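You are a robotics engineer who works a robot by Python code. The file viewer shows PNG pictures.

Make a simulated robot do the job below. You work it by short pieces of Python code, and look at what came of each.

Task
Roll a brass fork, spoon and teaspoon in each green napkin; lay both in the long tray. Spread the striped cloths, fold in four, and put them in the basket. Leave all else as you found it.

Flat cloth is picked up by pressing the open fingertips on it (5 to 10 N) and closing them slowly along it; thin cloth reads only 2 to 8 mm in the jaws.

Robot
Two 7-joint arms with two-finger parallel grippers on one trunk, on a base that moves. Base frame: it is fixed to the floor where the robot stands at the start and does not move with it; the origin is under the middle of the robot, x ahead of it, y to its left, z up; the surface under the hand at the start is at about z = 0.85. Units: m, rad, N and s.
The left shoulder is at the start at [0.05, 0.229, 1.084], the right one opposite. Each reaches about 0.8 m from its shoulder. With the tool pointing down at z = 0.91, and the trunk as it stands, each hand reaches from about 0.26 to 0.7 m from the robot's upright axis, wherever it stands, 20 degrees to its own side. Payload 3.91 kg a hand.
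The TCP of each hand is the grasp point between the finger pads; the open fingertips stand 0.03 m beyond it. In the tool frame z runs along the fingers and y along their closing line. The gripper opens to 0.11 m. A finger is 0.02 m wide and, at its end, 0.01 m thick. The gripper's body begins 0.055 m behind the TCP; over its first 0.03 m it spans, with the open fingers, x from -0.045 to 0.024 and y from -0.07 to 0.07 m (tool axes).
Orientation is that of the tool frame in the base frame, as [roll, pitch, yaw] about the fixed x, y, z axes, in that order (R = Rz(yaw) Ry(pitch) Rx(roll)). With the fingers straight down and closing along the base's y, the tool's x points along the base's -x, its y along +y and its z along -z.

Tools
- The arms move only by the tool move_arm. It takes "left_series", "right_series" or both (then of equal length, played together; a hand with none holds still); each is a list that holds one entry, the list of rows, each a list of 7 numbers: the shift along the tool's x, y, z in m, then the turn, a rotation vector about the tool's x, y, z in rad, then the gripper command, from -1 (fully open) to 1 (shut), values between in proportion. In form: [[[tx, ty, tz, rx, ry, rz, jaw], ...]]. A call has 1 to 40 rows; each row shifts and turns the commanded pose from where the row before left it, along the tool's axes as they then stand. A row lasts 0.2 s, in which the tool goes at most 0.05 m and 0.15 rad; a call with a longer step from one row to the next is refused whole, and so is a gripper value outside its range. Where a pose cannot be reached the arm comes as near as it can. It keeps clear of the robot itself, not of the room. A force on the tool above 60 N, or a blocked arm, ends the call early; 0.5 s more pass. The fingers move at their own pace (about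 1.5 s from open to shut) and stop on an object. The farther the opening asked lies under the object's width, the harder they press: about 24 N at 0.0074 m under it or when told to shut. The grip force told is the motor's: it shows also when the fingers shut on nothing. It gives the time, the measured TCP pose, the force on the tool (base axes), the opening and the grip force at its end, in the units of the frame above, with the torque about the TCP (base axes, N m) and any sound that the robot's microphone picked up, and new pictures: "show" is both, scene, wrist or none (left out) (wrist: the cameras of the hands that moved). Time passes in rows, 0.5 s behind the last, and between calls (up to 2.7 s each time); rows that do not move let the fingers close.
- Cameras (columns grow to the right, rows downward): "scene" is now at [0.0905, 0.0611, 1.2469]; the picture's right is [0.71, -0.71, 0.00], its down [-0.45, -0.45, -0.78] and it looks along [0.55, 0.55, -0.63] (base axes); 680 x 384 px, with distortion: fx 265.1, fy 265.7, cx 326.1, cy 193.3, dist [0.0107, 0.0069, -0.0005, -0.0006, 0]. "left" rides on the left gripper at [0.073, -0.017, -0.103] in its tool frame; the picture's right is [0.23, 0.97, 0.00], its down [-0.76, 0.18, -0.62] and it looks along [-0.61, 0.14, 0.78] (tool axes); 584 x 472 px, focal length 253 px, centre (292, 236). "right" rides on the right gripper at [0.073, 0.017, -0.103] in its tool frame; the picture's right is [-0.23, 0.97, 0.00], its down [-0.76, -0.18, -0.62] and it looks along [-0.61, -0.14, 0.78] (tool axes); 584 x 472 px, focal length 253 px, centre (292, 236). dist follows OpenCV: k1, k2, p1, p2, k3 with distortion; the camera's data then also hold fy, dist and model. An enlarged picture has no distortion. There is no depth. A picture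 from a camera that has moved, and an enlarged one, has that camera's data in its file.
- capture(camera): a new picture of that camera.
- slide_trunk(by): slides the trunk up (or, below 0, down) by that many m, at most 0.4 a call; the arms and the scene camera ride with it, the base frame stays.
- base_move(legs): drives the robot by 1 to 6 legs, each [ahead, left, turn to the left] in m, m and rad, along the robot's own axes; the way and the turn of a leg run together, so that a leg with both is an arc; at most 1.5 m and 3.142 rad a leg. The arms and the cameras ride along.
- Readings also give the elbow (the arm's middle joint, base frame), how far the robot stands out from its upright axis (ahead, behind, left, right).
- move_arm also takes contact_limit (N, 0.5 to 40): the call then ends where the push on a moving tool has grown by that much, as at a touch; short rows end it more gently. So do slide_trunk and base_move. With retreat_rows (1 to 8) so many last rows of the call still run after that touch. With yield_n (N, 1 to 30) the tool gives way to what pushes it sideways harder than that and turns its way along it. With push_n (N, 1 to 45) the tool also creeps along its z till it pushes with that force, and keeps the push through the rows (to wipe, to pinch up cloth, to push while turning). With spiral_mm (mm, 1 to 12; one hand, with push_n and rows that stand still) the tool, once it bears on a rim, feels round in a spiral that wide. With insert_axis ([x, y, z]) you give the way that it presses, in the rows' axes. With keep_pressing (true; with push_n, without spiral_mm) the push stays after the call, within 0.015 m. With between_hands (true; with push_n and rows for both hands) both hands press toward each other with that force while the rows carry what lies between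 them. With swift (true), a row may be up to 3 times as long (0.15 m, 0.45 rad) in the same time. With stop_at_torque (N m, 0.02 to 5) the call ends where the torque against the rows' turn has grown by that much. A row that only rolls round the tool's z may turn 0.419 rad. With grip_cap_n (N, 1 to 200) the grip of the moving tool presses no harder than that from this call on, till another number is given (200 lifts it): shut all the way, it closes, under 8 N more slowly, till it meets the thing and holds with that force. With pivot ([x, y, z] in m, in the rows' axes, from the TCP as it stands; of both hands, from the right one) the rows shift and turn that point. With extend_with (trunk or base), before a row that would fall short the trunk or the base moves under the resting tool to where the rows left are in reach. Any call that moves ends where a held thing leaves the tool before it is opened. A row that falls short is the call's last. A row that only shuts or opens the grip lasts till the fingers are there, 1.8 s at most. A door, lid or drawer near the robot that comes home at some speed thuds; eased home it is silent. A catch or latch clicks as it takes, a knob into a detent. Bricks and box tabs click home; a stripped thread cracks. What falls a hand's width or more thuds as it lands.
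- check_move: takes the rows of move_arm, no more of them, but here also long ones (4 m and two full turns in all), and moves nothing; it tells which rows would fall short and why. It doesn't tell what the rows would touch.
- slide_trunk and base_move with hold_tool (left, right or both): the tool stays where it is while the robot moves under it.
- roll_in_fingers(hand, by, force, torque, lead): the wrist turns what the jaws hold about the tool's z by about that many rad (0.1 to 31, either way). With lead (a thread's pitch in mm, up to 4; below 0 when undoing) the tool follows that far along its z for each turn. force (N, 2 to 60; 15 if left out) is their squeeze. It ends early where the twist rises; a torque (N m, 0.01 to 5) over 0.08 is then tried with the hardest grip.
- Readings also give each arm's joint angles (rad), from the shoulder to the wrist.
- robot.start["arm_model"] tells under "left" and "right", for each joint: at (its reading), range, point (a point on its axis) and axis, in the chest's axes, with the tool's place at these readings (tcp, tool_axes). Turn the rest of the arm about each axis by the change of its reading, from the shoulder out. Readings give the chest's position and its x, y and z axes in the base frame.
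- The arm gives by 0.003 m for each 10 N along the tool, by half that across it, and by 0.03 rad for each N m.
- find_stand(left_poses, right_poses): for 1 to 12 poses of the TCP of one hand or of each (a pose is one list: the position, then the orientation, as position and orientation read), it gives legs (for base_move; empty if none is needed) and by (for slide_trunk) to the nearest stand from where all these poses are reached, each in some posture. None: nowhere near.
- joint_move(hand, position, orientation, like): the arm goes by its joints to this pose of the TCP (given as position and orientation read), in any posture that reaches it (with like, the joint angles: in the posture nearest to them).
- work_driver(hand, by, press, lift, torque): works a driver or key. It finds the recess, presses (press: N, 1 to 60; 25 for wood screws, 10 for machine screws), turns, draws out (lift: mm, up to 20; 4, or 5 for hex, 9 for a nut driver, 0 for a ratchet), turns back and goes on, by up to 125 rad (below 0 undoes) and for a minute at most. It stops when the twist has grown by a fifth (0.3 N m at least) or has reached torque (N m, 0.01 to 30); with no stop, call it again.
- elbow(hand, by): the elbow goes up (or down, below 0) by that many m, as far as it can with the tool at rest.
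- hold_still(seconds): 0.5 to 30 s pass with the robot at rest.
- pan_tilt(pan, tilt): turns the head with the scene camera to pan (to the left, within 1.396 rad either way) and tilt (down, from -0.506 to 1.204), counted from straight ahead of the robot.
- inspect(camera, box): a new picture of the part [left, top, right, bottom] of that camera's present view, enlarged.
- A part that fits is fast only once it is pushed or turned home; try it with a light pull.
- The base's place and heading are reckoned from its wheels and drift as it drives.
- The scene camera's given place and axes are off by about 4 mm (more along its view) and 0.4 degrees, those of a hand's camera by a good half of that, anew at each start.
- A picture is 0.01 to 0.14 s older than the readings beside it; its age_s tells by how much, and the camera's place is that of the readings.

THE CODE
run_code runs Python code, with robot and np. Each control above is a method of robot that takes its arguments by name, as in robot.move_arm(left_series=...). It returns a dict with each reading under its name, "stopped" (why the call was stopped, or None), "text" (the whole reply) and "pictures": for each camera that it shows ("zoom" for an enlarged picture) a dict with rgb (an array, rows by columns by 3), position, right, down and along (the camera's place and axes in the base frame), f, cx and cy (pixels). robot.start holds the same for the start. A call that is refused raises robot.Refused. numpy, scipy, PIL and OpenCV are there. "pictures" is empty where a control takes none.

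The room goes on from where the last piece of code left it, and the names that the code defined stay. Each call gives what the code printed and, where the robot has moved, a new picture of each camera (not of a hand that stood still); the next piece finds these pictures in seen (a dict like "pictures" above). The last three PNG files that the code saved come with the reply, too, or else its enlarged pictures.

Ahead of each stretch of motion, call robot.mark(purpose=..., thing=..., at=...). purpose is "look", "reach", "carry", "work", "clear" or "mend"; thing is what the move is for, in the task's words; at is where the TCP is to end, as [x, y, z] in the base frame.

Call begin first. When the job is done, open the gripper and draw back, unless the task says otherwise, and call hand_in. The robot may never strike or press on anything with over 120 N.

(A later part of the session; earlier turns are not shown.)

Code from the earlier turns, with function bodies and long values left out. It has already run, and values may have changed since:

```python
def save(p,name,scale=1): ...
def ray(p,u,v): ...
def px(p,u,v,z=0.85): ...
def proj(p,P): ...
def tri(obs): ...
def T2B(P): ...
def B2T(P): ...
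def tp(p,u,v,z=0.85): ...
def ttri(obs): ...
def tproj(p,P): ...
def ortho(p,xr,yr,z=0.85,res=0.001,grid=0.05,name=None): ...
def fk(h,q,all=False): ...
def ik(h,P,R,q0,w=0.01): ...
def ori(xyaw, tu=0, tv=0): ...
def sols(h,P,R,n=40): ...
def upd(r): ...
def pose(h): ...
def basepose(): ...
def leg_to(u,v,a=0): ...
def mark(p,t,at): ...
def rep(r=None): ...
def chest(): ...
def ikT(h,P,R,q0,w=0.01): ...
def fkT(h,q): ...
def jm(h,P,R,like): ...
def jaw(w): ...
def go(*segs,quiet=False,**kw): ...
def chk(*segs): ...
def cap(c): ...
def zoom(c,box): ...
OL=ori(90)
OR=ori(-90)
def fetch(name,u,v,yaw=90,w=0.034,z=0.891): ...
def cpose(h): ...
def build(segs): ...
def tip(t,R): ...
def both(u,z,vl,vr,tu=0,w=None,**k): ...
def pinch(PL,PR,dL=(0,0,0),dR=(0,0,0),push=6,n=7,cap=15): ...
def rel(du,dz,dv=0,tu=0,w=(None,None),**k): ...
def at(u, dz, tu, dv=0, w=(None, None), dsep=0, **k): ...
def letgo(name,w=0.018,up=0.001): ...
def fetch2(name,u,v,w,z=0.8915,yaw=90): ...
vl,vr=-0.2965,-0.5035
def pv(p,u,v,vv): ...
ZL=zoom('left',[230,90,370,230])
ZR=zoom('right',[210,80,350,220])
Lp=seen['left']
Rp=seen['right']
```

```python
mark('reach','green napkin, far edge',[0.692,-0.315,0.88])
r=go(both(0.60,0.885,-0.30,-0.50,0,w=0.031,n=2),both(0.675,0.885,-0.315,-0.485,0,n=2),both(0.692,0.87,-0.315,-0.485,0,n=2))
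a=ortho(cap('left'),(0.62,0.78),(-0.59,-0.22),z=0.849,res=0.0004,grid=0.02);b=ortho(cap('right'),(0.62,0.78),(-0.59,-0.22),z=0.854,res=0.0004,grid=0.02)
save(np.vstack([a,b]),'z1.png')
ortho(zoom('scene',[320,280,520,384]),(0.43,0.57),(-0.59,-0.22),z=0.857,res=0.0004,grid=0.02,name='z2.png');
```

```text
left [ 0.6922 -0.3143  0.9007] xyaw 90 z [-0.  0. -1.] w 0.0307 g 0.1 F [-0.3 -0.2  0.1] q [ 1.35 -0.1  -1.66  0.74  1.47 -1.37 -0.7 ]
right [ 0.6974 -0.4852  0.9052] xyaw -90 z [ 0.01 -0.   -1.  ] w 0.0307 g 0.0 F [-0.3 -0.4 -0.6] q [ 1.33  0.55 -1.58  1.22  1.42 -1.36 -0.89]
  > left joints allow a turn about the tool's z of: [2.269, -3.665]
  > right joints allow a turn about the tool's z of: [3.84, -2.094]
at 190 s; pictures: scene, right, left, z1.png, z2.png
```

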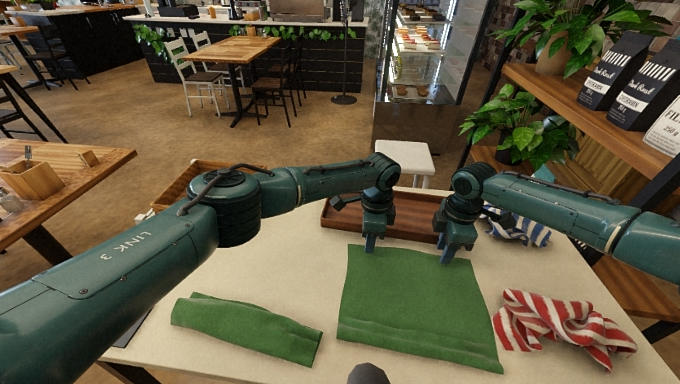

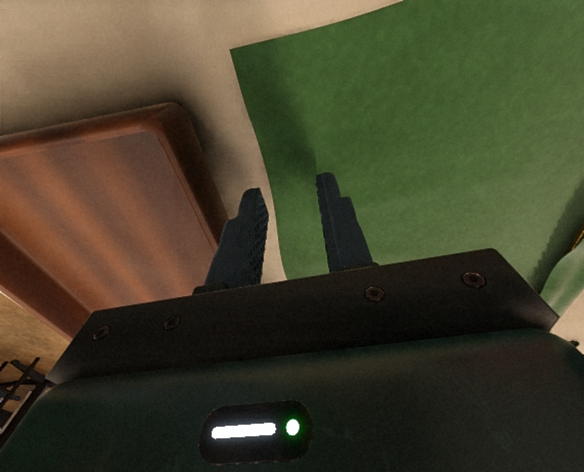

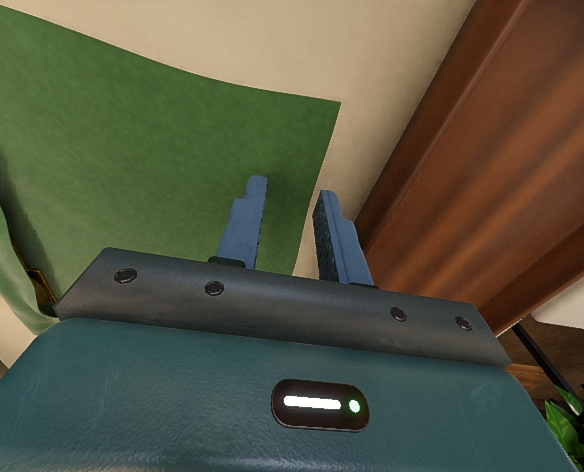

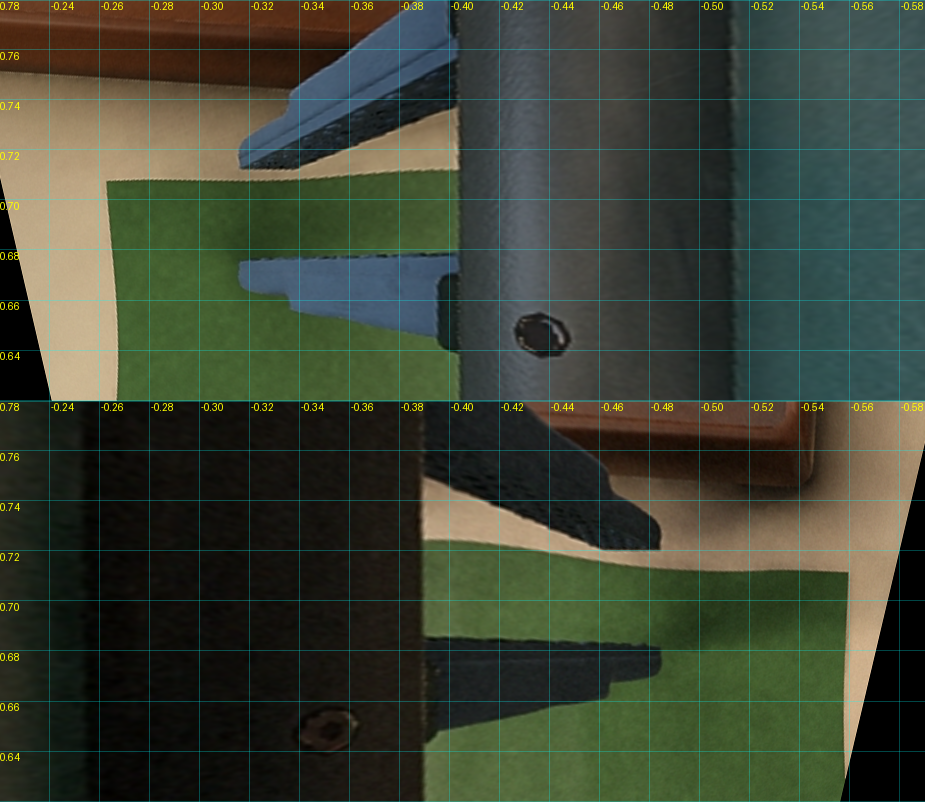

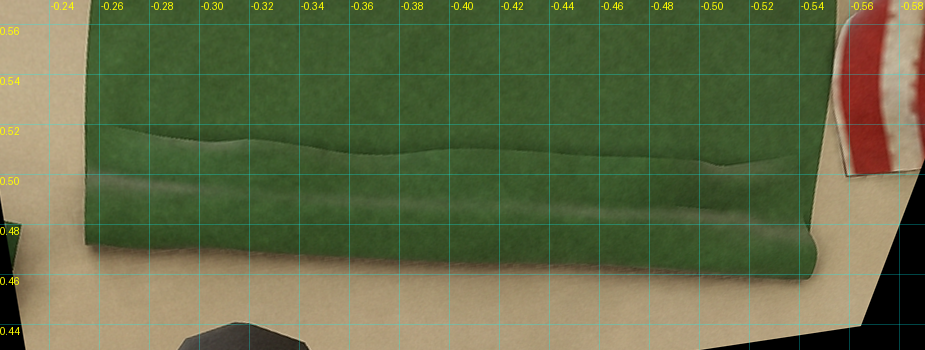

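```python
r=pinch((0.690,-0.315,0.883),(0.696,-0.485,0.888),(-0.012,0,0),(-0.012,0,0))
vl,vr=-0.316,-0.484
path=[both(u,0.85+z,vl,vr,t,n=2) for u,z,t in[(0.665,0.03,0),(0.63,0.09,0),(0.58,0.135,0),(0.52,0.156,-3),(0.46,0.15,-7),(0.41,0.125,-11),(0.37,0.085,-15),(0.348,0.045,-18),(0.339,0.02,-20)]]
c=chk(*path)
if 'every row is in reach' in c['text']:
    mark('work','green napkin, far edge',path[-1]['L'][0]);r=go(*path)
save(zoom('left',[200,0,584,300]),'z1.png',1.5);save(zoom('right',[0,0,380,300]),'z2.png',1.5);save(zoom('scene',[320,280,520,384]),'z3.png',1.5)
```

```text
left [ 0.6782 -0.3156  0.8774] xyaw 90 z [ 0. -0. -1.] w 0.0019 g 15.5 F [ 0.3 -0.6  5.5] q [ 1.3  -0.08 -1.67  0.81  1.43 -1.33 -0.65]
right [ 0.6849 -0.4848  0.8853] xyaw -90 z [ 0.01 -0.   -1.  ] w 0.0019 g 14.6 F [ 0.8 -0.5  6.6] q [ 1.29  0.57 -1.59  1.26  1.39 -1.33 -0.86]
  > left joints allow a turn about the tool's z of: [2.269, -3.665]
  > right joints allow a turn about the tool's z of: [3.84, -2.094]
18 every row is in reach
left [ 0.3498 -0.3162  0.8974] xyaw 90 z [-0.35  0.   -0.94] w 0.0019 g 14.2 F [-0.5  0.2  0.1] q [ 1.2   0.15 -1.76  1.93  1.49 -1.4   0.23]
right [ 0.3543 -0.4846  0.9016] xyaw -90 z [-0.34  0.01 -0.94] w 0.0022 g 14.6 F [-0.1 -0.2 -0.2] q [ 1.13  1.05 -1.7   2.35  1.4  -1.45 -0.26]
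  > left joints allow a turn about the tool's z of: [3.142, -2.793]
  > right joints allow a turn about the tool's z of: [3.316, -2.618]
at 199 s; pictures: scene, right, left, z1.png, z2.png, z3.png
```

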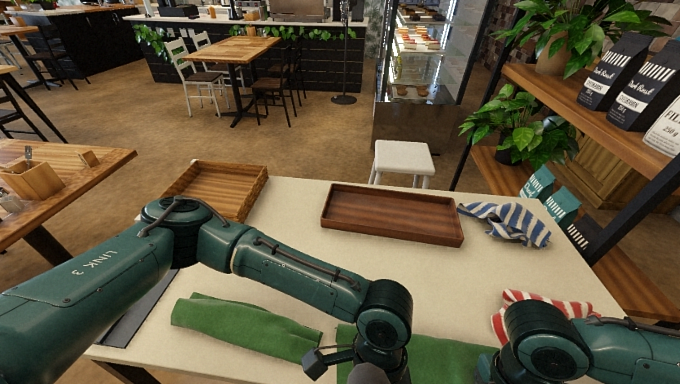

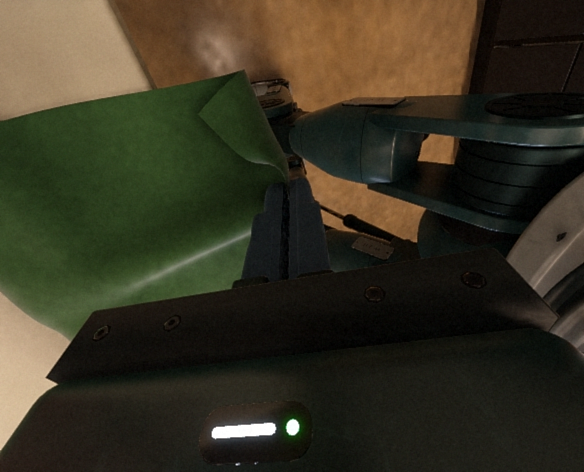

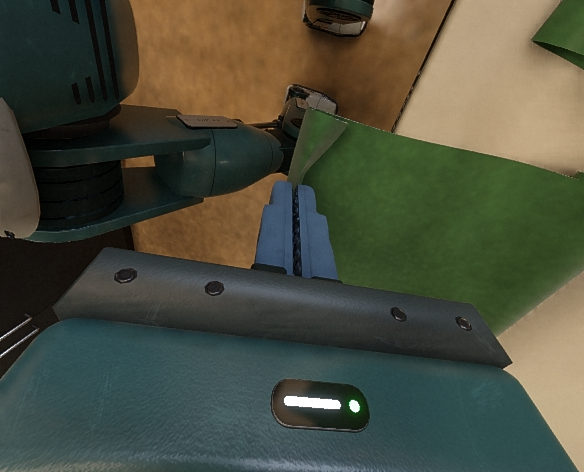

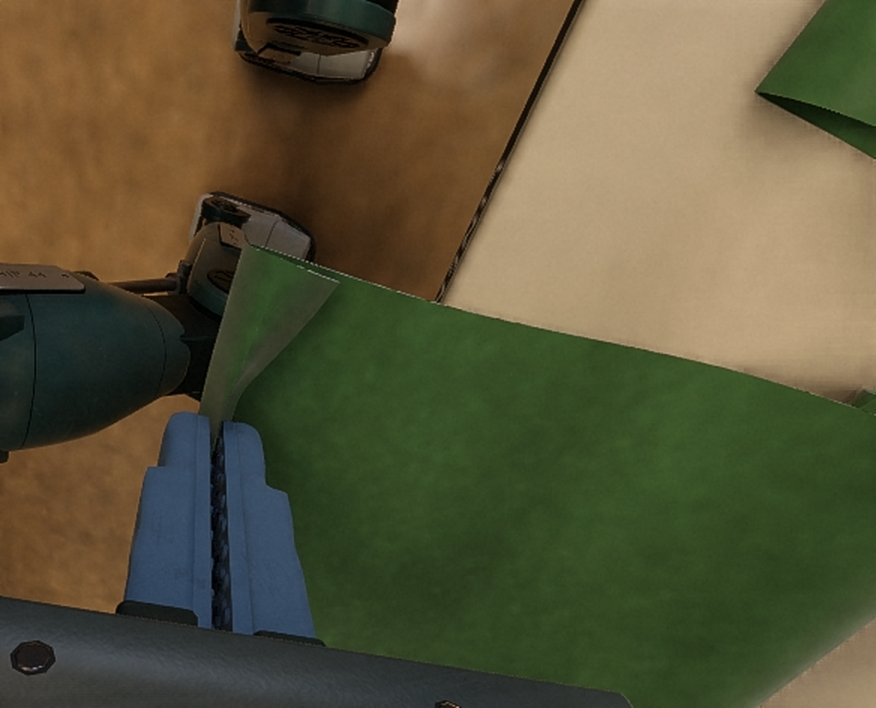

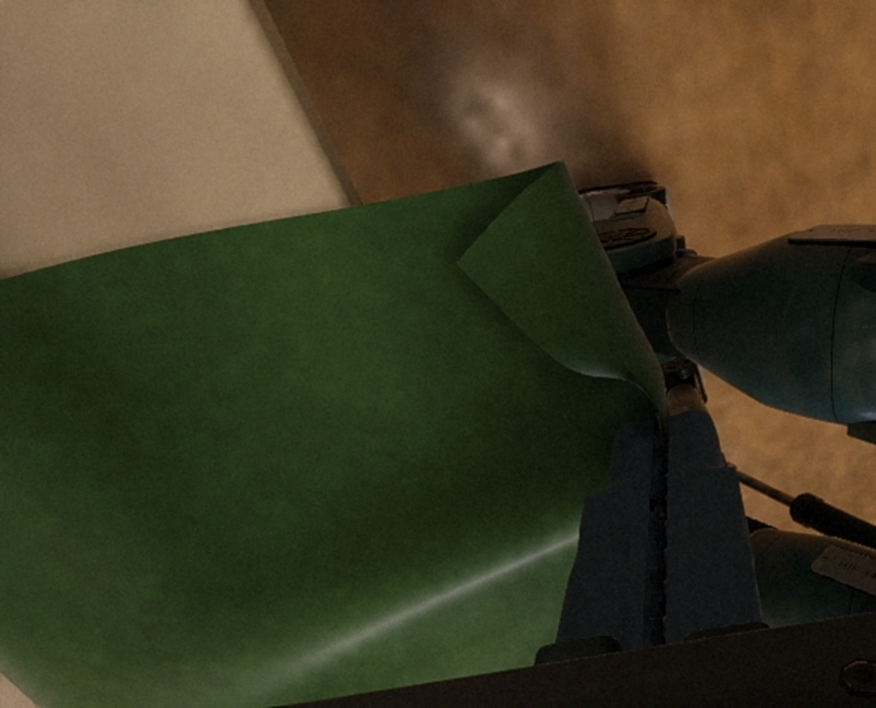

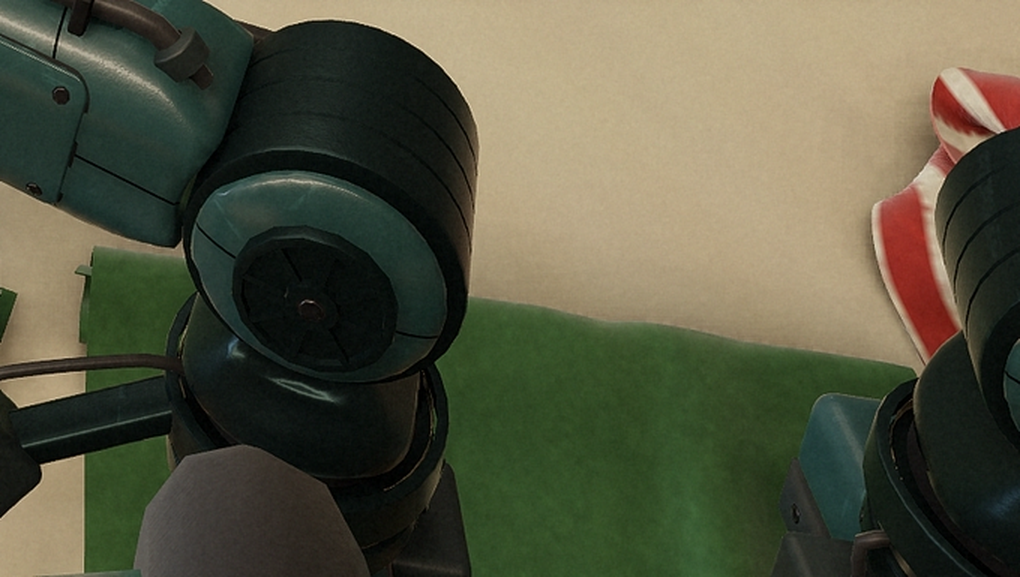

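```python
mark('clear','green napkin, far edge',[0.36,-0.31,0.93])
r=go(both(0.339,0.868,vl,vr,-20,w=0.03,n=4),both(0.348,0.90,-0.31,-0.49,-15,w=0.05,n=2),quiet=True)
mark('reach','rolled napkin with cutlery',[0.485,-0.275,0.88])
r=go(both(0.43,0.905,-0.285,-0.515,-6,w=0.055,n=3),both(0.483,0.885,-0.277,-0.526,0,n=3))
a=ortho(cap('left'),(0.40,0.56),(-0.59,-0.22),z=0.855,res=0.0004,grid=0.02);b=ortho(cap('right'),(0.40,0.56),(-0.59,-0.22),z=0.859,res=0.0004,grid=0.02)
save(np.vstack([a,b]),'z1.png')
save(zoom('left',[200,110,400,260]),'z2.png',1.5);save(zoom('right',[180,110,380,260]),'z3.png',1.5)
```

```text
left [ 0.4834 -0.277   0.9156] xyaw 90 z [ 0. -0. -1.] w 0.0548 g 0.1 F [-0.4 -0.  -0.1] q [ 1.37  0.29 -1.75  1.9   1.31 -1.4   0.07]
right [ 0.489  -0.5263  0.919 ] xyaw -90 z [ 0.  0. -1.] w 0.0551 g 0.1 F [-0.4 -0.1 -0.4] q [ 1.25  1.11 -1.62  2.17  1.26 -1.37 -0.48]
  > left joints allow a turn about the tool's z of: [3.142, -3.142]
  > right joints allow a turn about the tool's z of: [3.491, -2.443]
at 202 s; pictures: scene, right, left, z1.png, z2.png, z3.png
```

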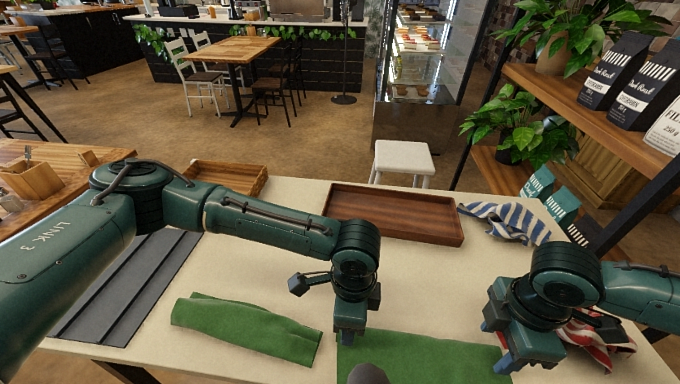

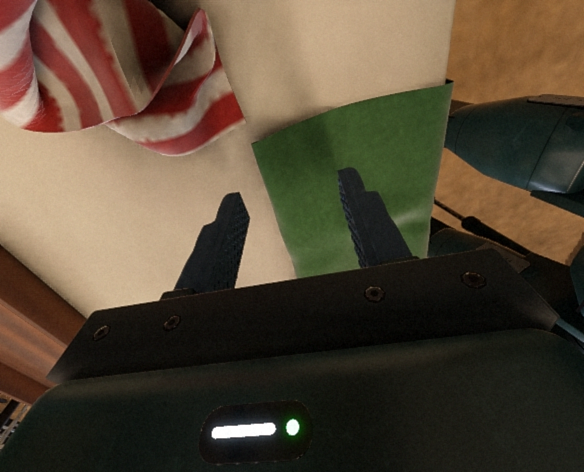

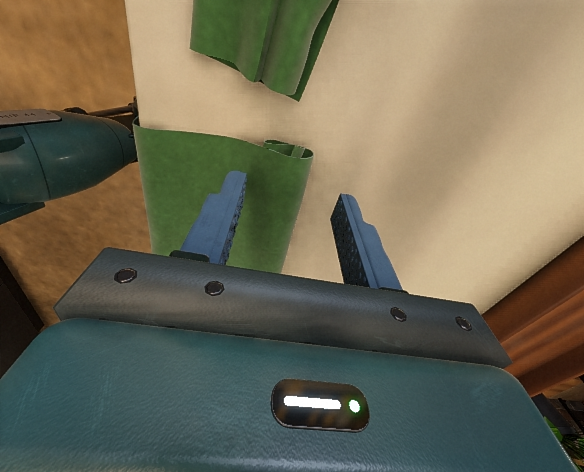

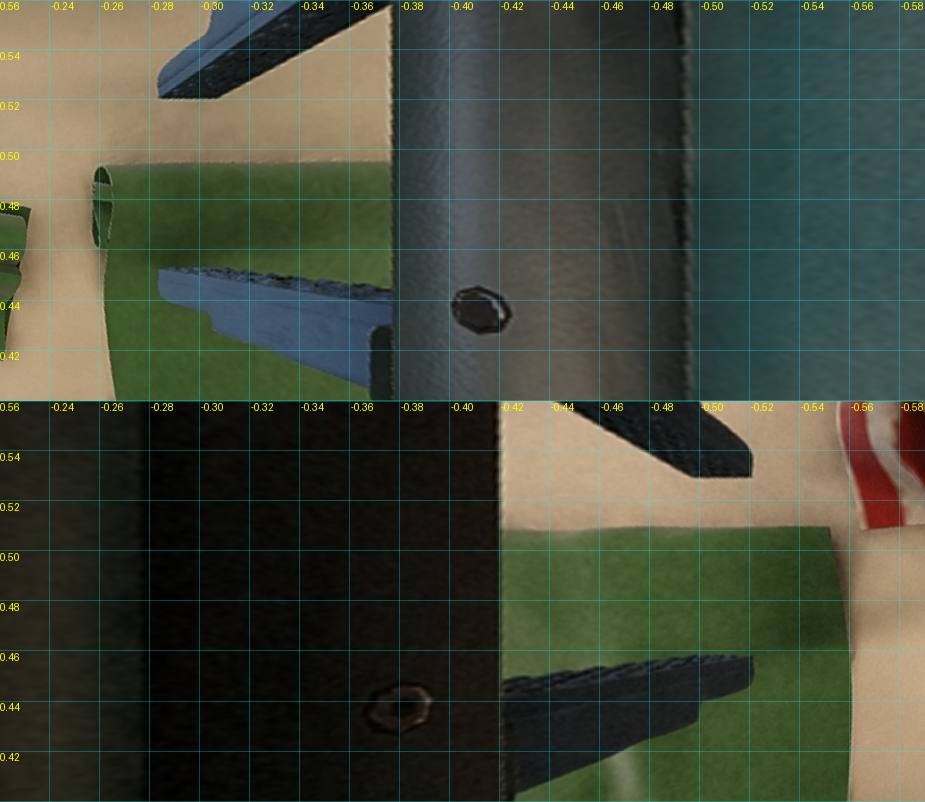

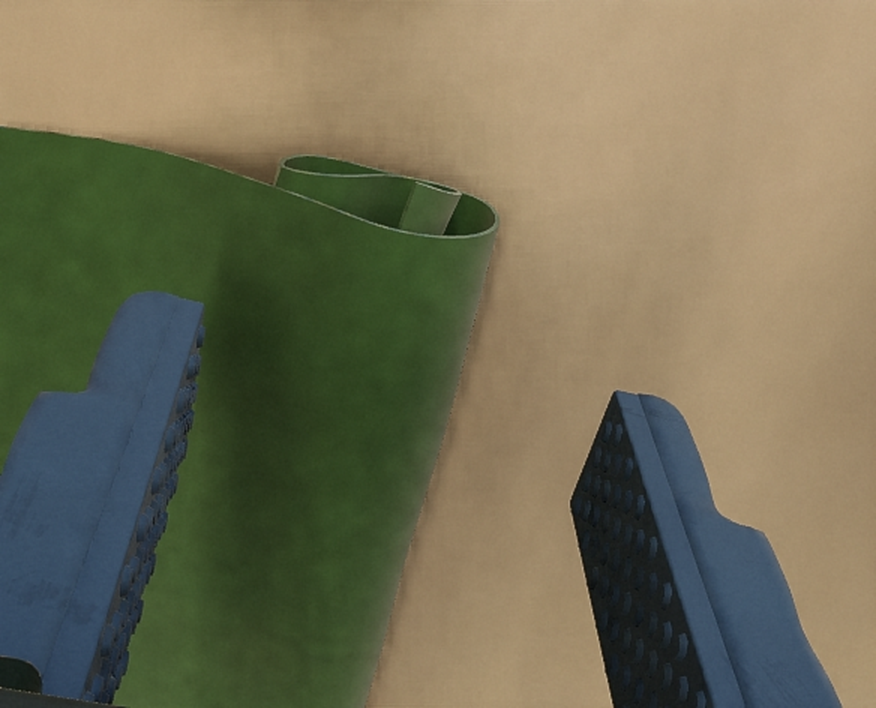

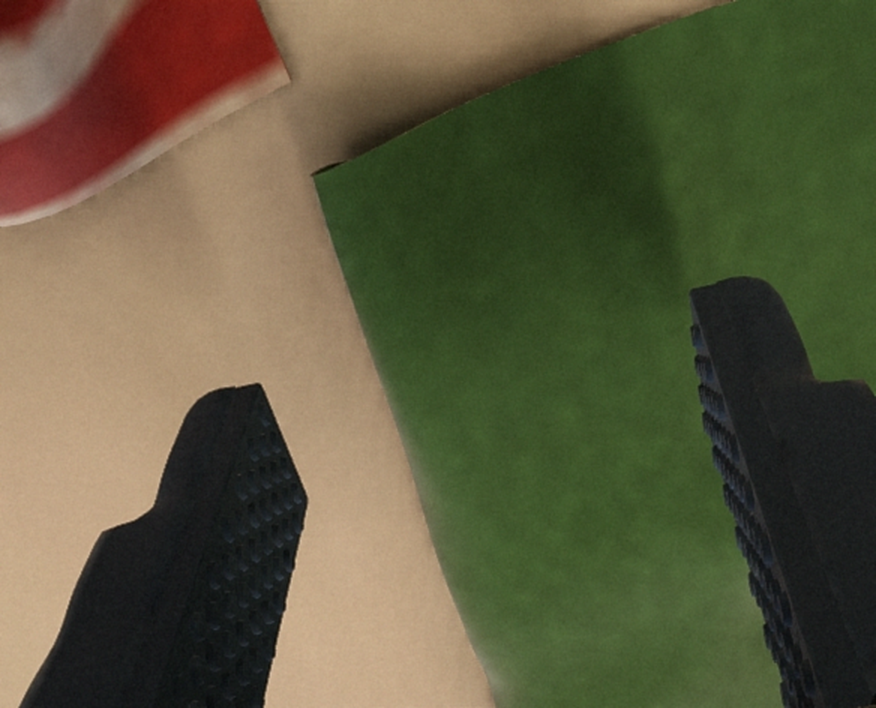

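```python
go(dict(L=((0.480,-0.278,0.895),OL,0.042),R=((0.4875,-0.530,0.899),OR,0.057),n=3),quiet=True)
r=pinch((0.480,-0.278,0.8825),(0.4875,-0.530,0.8865),(-0.002,0,0),(-0.002,0,0),push=5,n=10,cap=18)
PL0,_=pose('left');PR0,_=pose('right')
HV=(PL0[1]-0.001,PR0[1]+0.001);HU=PR0[0]-PL0[0]
mark('work','rolled napkin with cutlery',PL0+[0.17,0,0.16])
r=go(at(0.482,0.012,0,n=2),at(0.50,0.045,0,n=2))
save(zoom('left',[200,110,400,260]),'z1.png',1.5);save(zoom('right',[180,110,380,260]),'z2.png',1.5);save(zoom('scene',[320,260,540,384]),'z3.png',1.5)
```

```text
left [ 0.4781 -0.2785  0.8794] xyaw 90 z [-0. -0. -1.] w 0.0037 g 23.8 F [ 0.  -1.3  7.6] q [ 1.3   0.28 -1.8   1.85  1.23 -1.36  0.06]
right [ 0.4854 -0.529   0.8844] xyaw -90 z [-0. -0. -1.] w 0.0041 g 23.7 F [-0.3  1.4  3.7] q [ 1.18  1.09 -1.65  2.12  1.18 -1.31 -0.48]
  > left joints allow a turn about the tool's z of: [3.142, -3.316]
  > right joints allow a turn about the tool's z of: [3.491, -2.618]
left [ 0.4997 -0.2792  0.9238] xyaw 90 z [-0.    0.01 -1.  ] w 0.0037 g 24.2 F [-0.3 -1.2 -0.9] q [ 1.38  0.28 -1.72  1.84  1.34 -1.43  0.02]
right [ 0.506  -0.5294  0.9274] xyaw -90 z [ 0.  0. -1.] w 0.0037 g 23.8 F [-0.2  1.1 -1. ] q [ 1.26  1.09 -1.58  2.12  1.29 -1.4  -0.52]
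  > left joints allow a turn about the tool's z of: [2.967, -3.316]
  > right joints allow a turn about the tool's z of: [3.491, -2.443]
at 211 s; pictures: scene, right, left, z1.png, z2.png, z3.png
```

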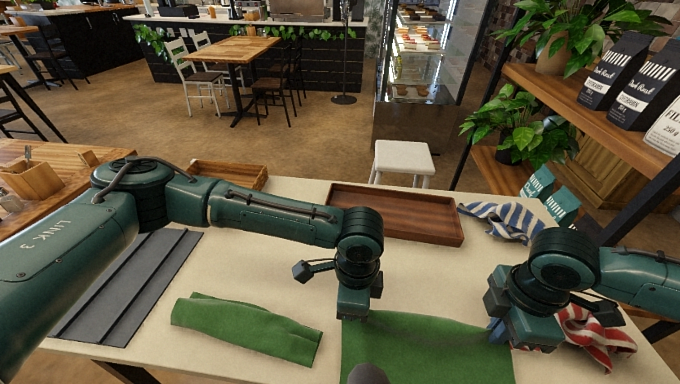

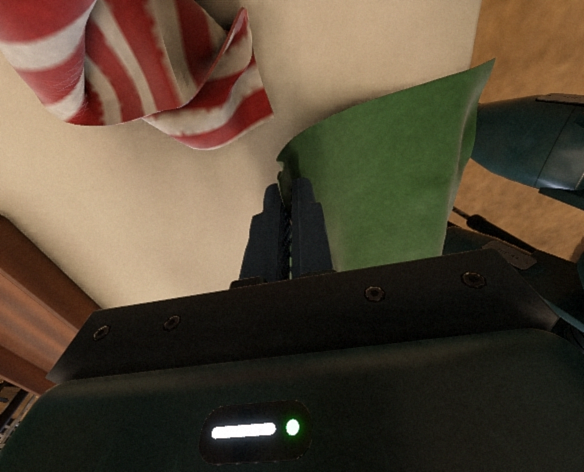

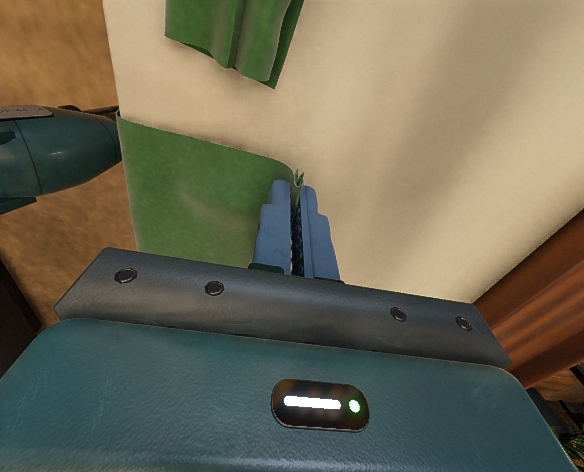

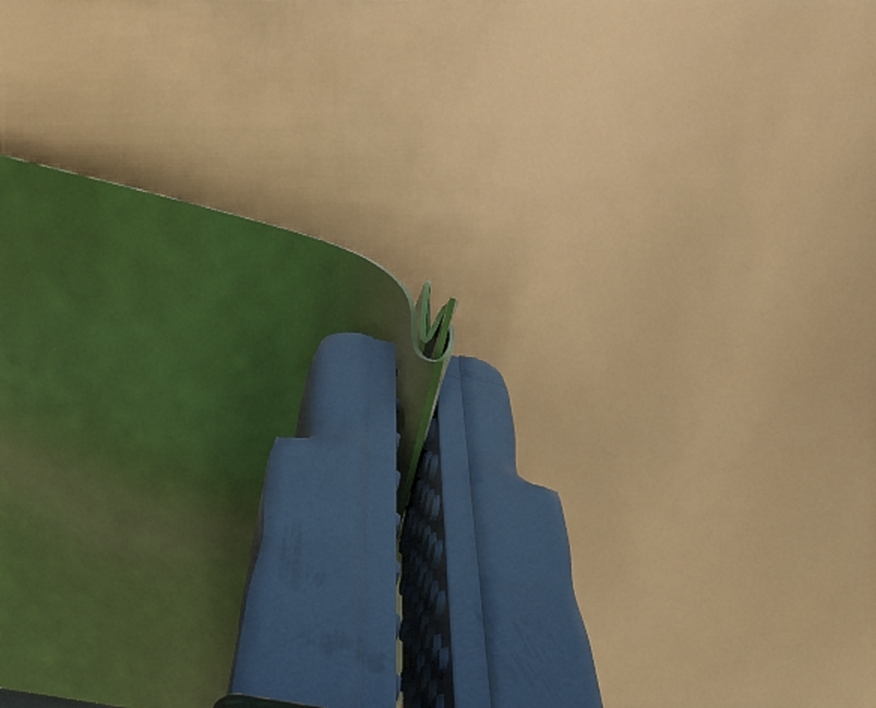

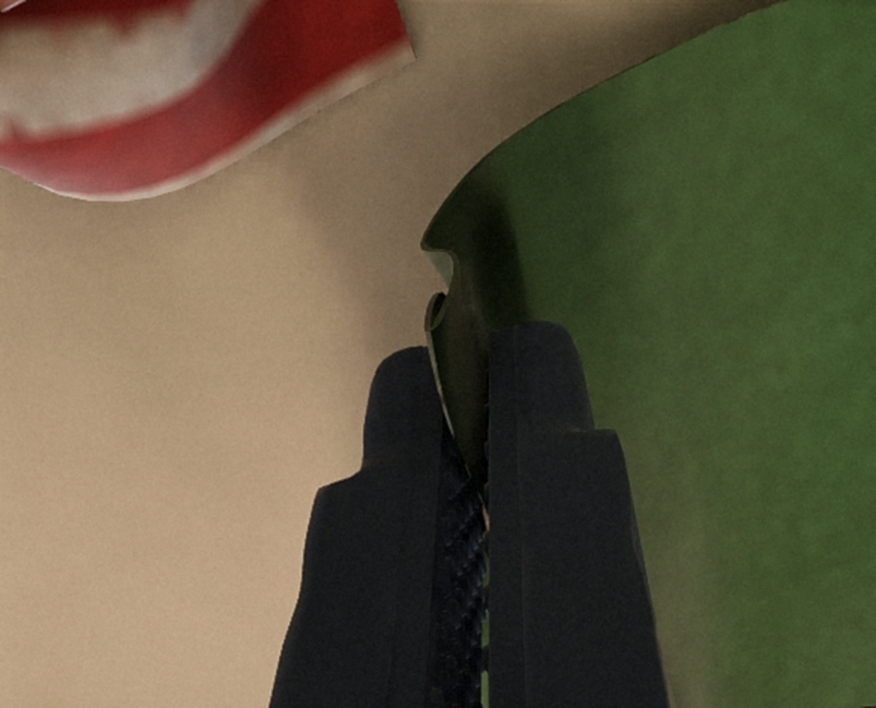

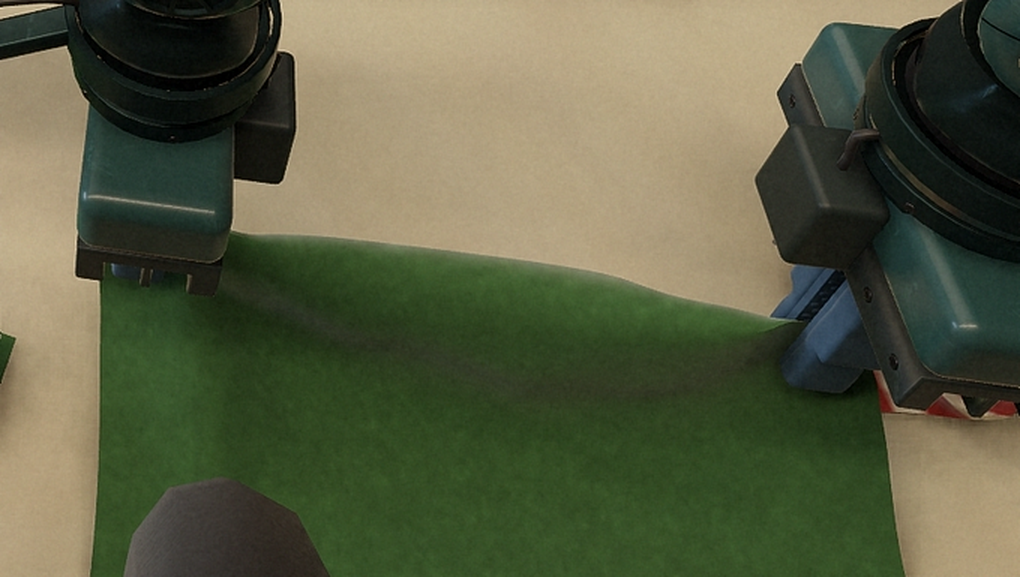

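```python
r=go(at(0.54,0.10,0,dv=0.005,n=2),at(0.61,0.155,0,dv=0.012,n=3),at(0.68,0.17,0,dv=0.015,n=3),at(0.682,0.165,0,dv=0.015,n=2),quiet=True)
save(zoom('scene',[310,170,530,330]),'z1.png',1.5)
r=go(at(0.668,0.135,0,dv=0.015,n=2),at(0.63,0.085,0,dv=0.015,n=3),at(0.585,0.04,0,dv=0.015,n=3),at(0.548,0.018,0,dv=0.015,n=3),at(0.53,0.007,0,dv=0.015,n=2))
save(zoom('left',[200,80,480,260]),'z2.png',1.5);save(zoom('scene',[310,230,530,384]),'z3.png',1.5)
```

```text
left [ 0.5301 -0.264   0.8864] xyaw 90 z [-0. -0. -1.] w 0.0037 g 24.3 F [-0.1 -0.8  0.1] q [ 1.32  0.31 -1.75  1.73  1.29 -1.35 -0.11]
right [ 0.5373 -0.5132  0.8917] xyaw -90 z [ 0.01  0.   -1.  ] w 0.0041 g 24.1 F [0.4 0.5 0.9] q [ 1.2   0.96 -1.59  1.95  1.25 -1.35 -0.55]
  > left joints allow a turn about the tool's z of: [2.793, -3.491]
  > right joints allow a turn about the tool's z of: [3.665, -2.443]
at 218 s; pictures: scene, right, left, z1.png, z2.png, z3.png
```

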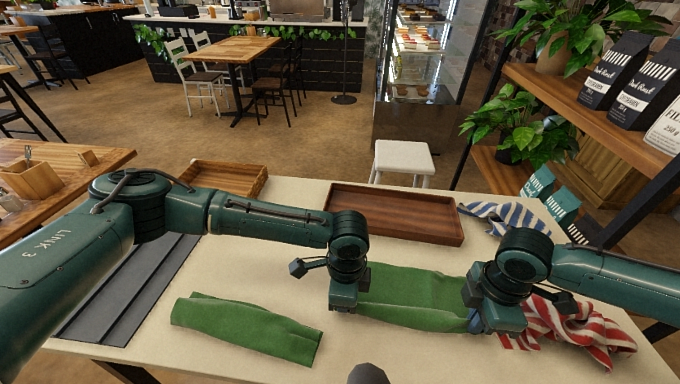

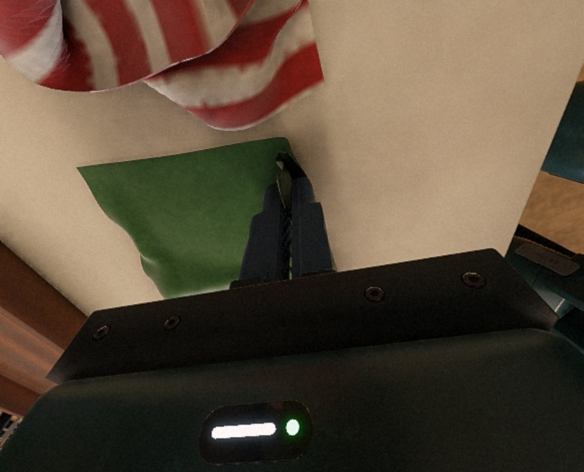

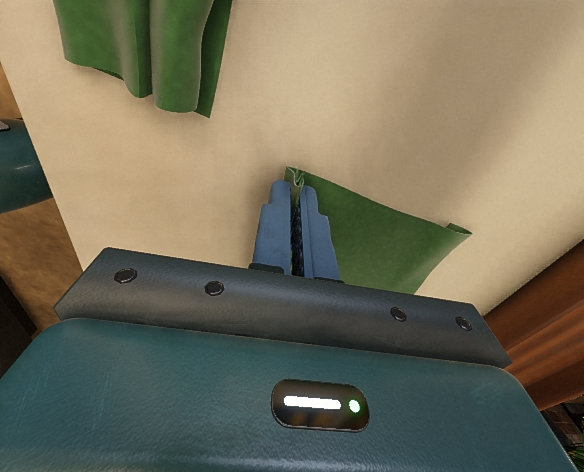

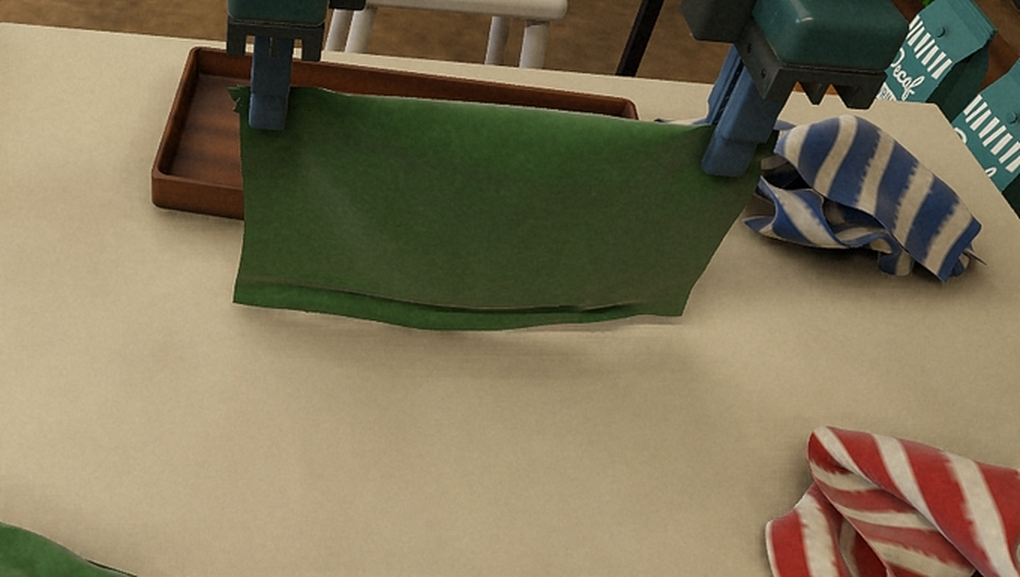

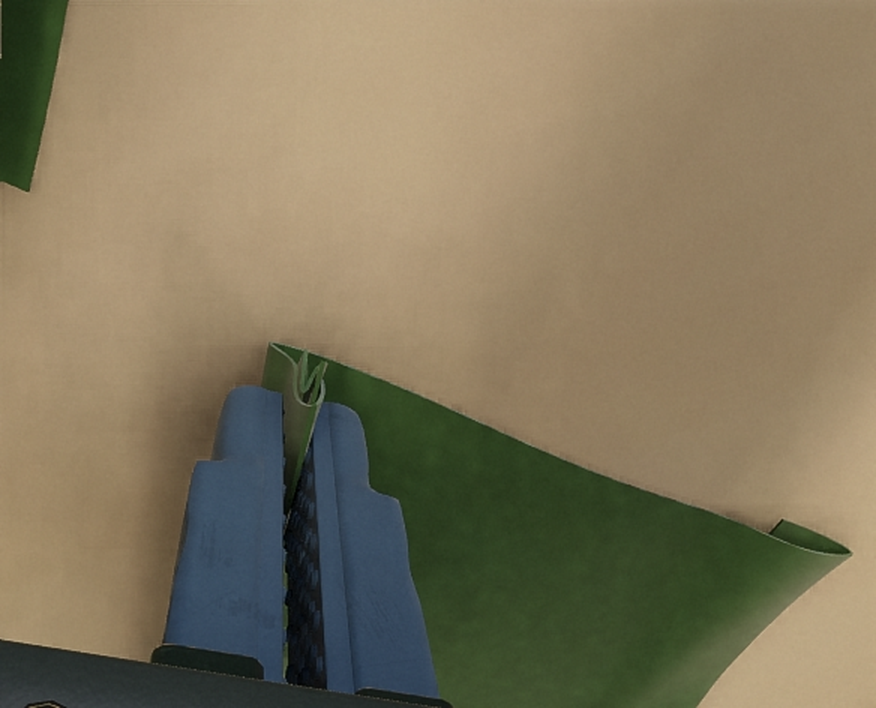

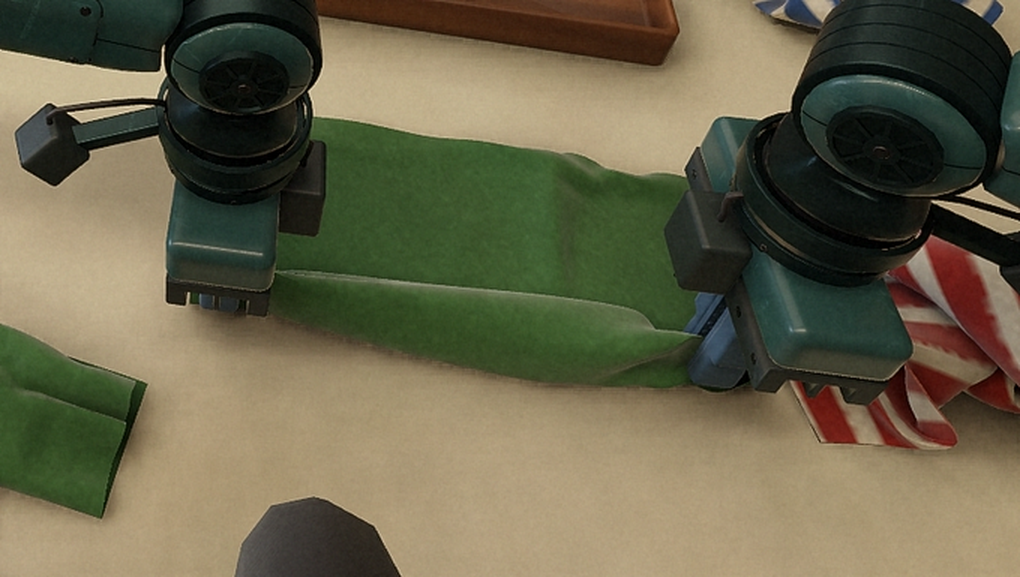

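```python
mark('clear','rolled napkin with cutlery',[0.54,-0.264,0.925])
r=go(at(0.53,0.006,0,dv=0.015,w=(0.024,0.024),n=4),at(0.533,0.042,0,dv=0.015,n=3),quiet=True)
mark('reach','green napkin, far edge',[0.625,-0.30,0.88])
r=go(both(0.585,0.89,-0.285,-0.485,0,w=0.031,n=2),both(0.625,0.875,-0.30,-0.47,0,n=3))
a=ortho(cap('left'),(0.48,0.68),(-0.57,-0.20),z=0.851,res=0.0004,grid=0.02);b=ortho(cap('right'),(0.48,0.68),(-0.57,-0.20),z=0.856,res=0.0004,grid=0.02)
save(np.vstack([a,b]),'z1.png')
B=zoom('scene',[310,250,530,384]);save(B,'z2.png',1.5);ortho(B,(0.48,0.68),(-0.57,-0.20),z=0.858,res=0.0004,grid=0.02,name='z3.png');
```

```text
left [ 0.6243 -0.2997  0.9055] xyaw 90 z [-0. -0. -1.] w 0.0307 g 0.0 F [ 0.  -0.2  0.4] q [ 1.35  0.12 -1.68  1.26  1.4  -1.38 -0.39]
right [ 0.6311 -0.4696  0.9085] xyaw -90 z [ 0.   -0.01 -1.  ] w 0.0311 g 0.1 F [-0.3 -0.2 -0.4] q [ 1.29  0.68 -1.56  1.56  1.34 -1.4  -0.66]
  > left joints allow a turn about the tool's z of: [2.618, -3.491]
  > right joints allow a turn about the tool's z of: [3.665, -2.269]
at 221 s; pictures: scene, right, left, z1.png, z2.png, z3.png
```

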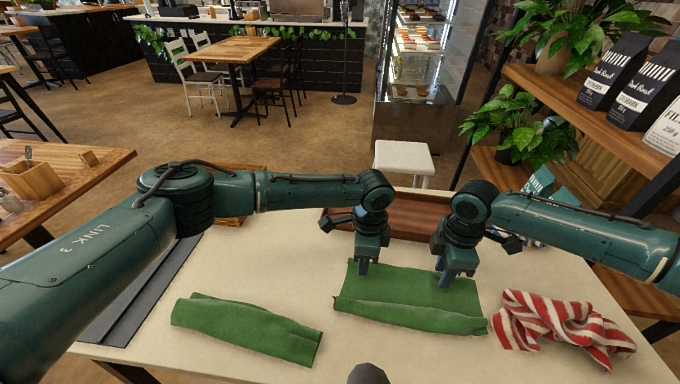

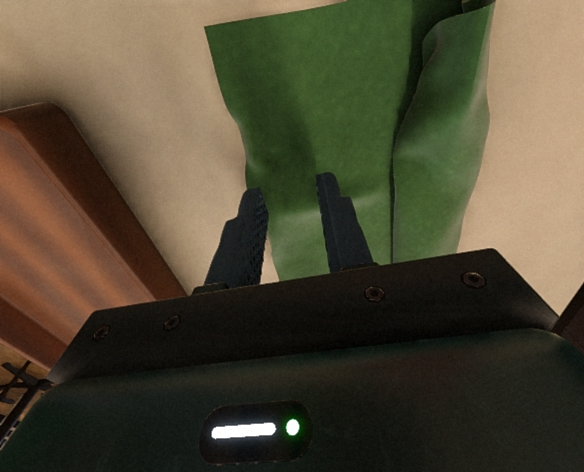

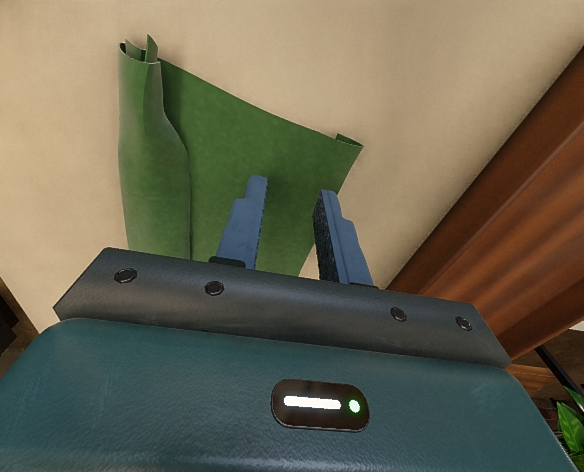

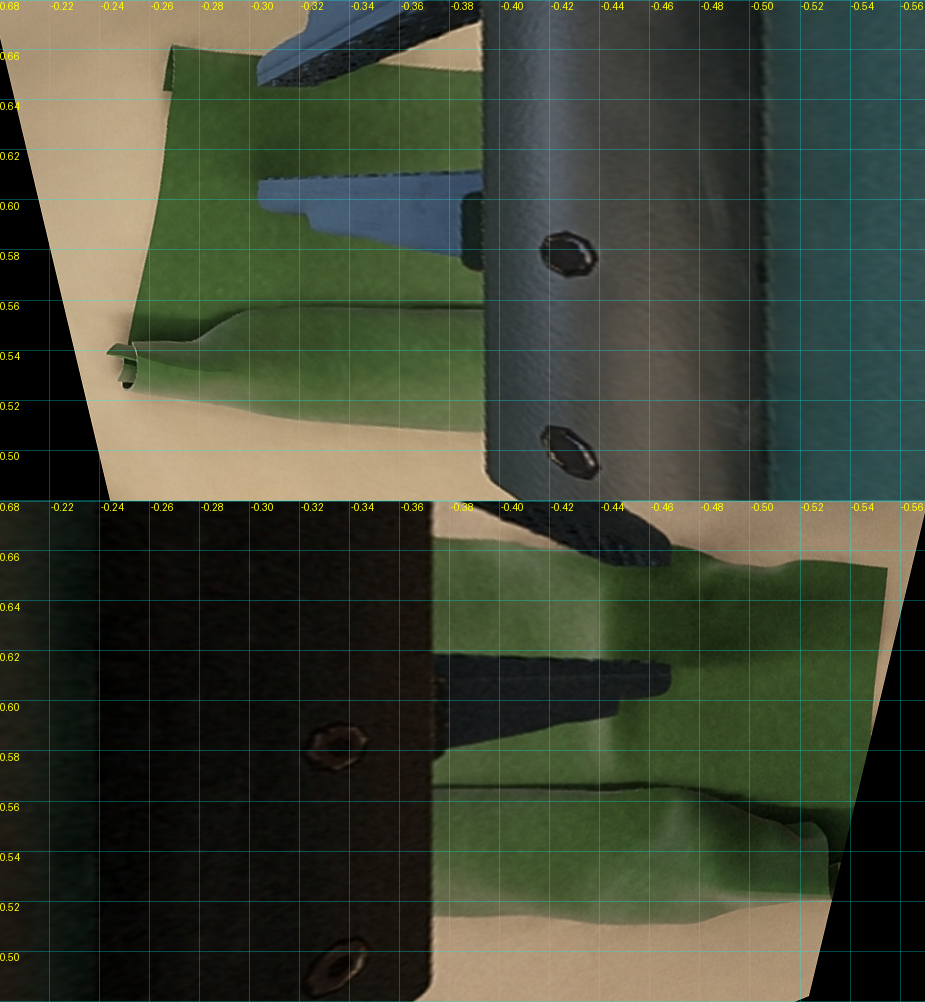

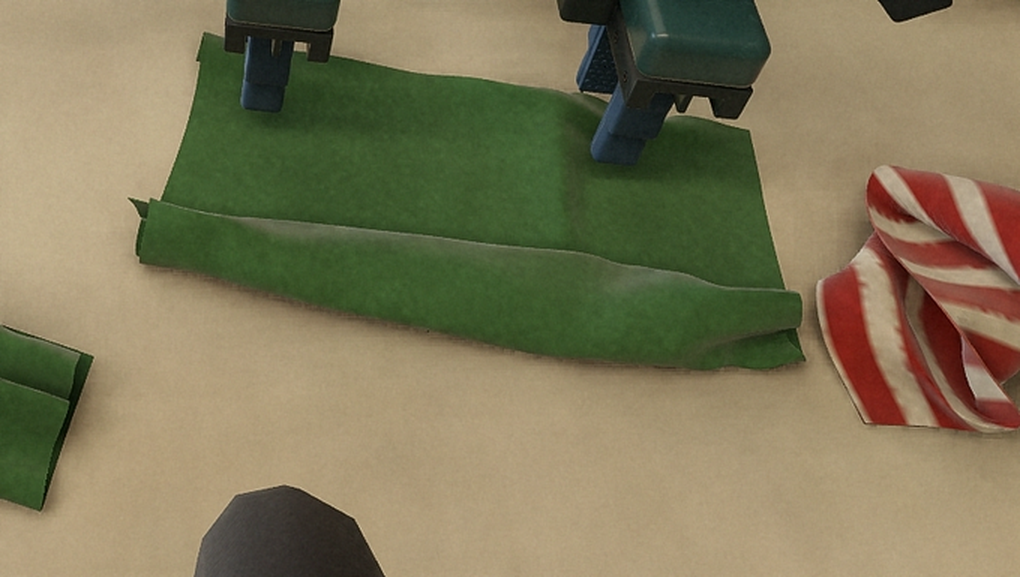

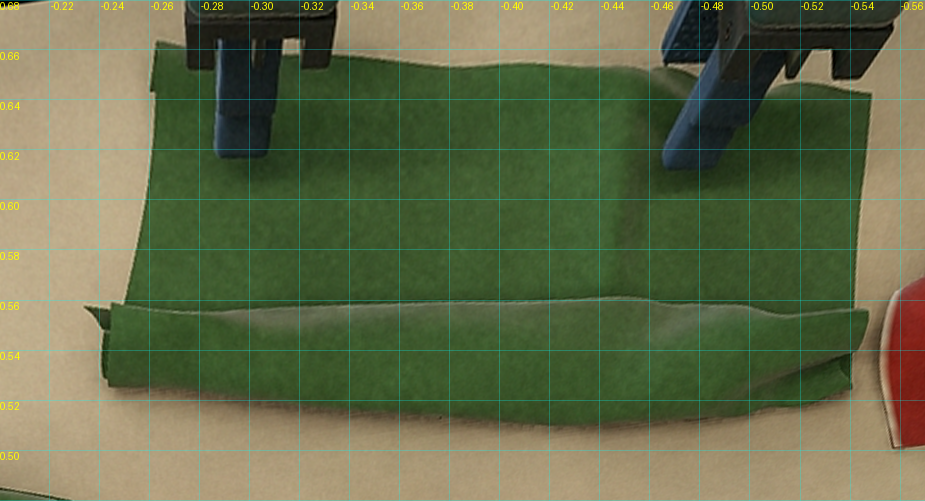

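```python
go(dict(L=((0.644,-0.30,0.893),OL,0.028),R=((0.646,-0.487,0.897),OR,0.028),n=2),quiet=True)
r=pinch((0.644,-0.30,0.883),(0.646,-0.487,0.888),(-0.010,0,0),(-0.010,0,0))
HV=(-0.301,-0.486);HU=0.004
path=[at(u,z,t,n=2) for u,z,t in[(0.622,0.028,2),(0.595,0.06,8),(0.56,0.076,14),(0.525,0.068,20),(0.503,0.046,26),(0.492,0.026,32),(0.489,0.017,35)]]
c=chk(*path)
if 'every row is in reach' in c['text']:
    mark('work','green napkin, far edge',path[-1]['L'][0]);r=go(*path)
save(zoom('left',[200,60,480,260]),'z1.png',1.5);save(zoom('right',[100,60,380,260]),'z2.png',1.5);save(zoom('scene',[310,250,530,384]),'z3.png',1.5)
```

```text
left [ 0.6355 -0.3003  0.8781] xyaw 90 z [ 0.01 -0.   -1.  ] w 0.0019 g 15.0 F [ 0.9 -0.4  5.9] q [ 1.3   0.08 -1.69  1.15  1.37 -1.34 -0.46]
right [ 0.6383 -0.4863  0.8849] xyaw -90 z [ 0.01  0.   -1.  ] w 0.0022 g 14.2 F [ 1.3 -0.4  6. ] q [ 1.24  0.69 -1.56  1.5   1.32 -1.35 -0.73]
  > left joints allow a turn about the tool's z of: [2.443, -3.491]
  > right joints allow a turn about the tool's z of: [3.84, -2.269]
14 every row is in reach
left [ 0.4707 -0.3012  0.8902] xyaw 90 z [ 0.57  0.   -0.82] w 0.0019 g 14.6 F [-0.  -0.4  0.5] q [ 1.32  0.08 -2.02  2.04  0.6  -1.62  0.58]
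right [ 0.4743 -0.4872  0.8959] xyaw -90 z [ 0.57  0.   -0.82] w 0.0022 g 15.1 F [-0.4  0.  -0.5] q [ 0.98  1.08 -1.76  2.44  0.21 -1.33  0.04]
  > left joints allow a turn about the tool's z of: [4.014, -3.491]
  > right joints allow a turn about the tool's z of: [4.538, -3.491]
at 230 s; pictures: scene, right, left, z1.png, z2.png, z3.png
```

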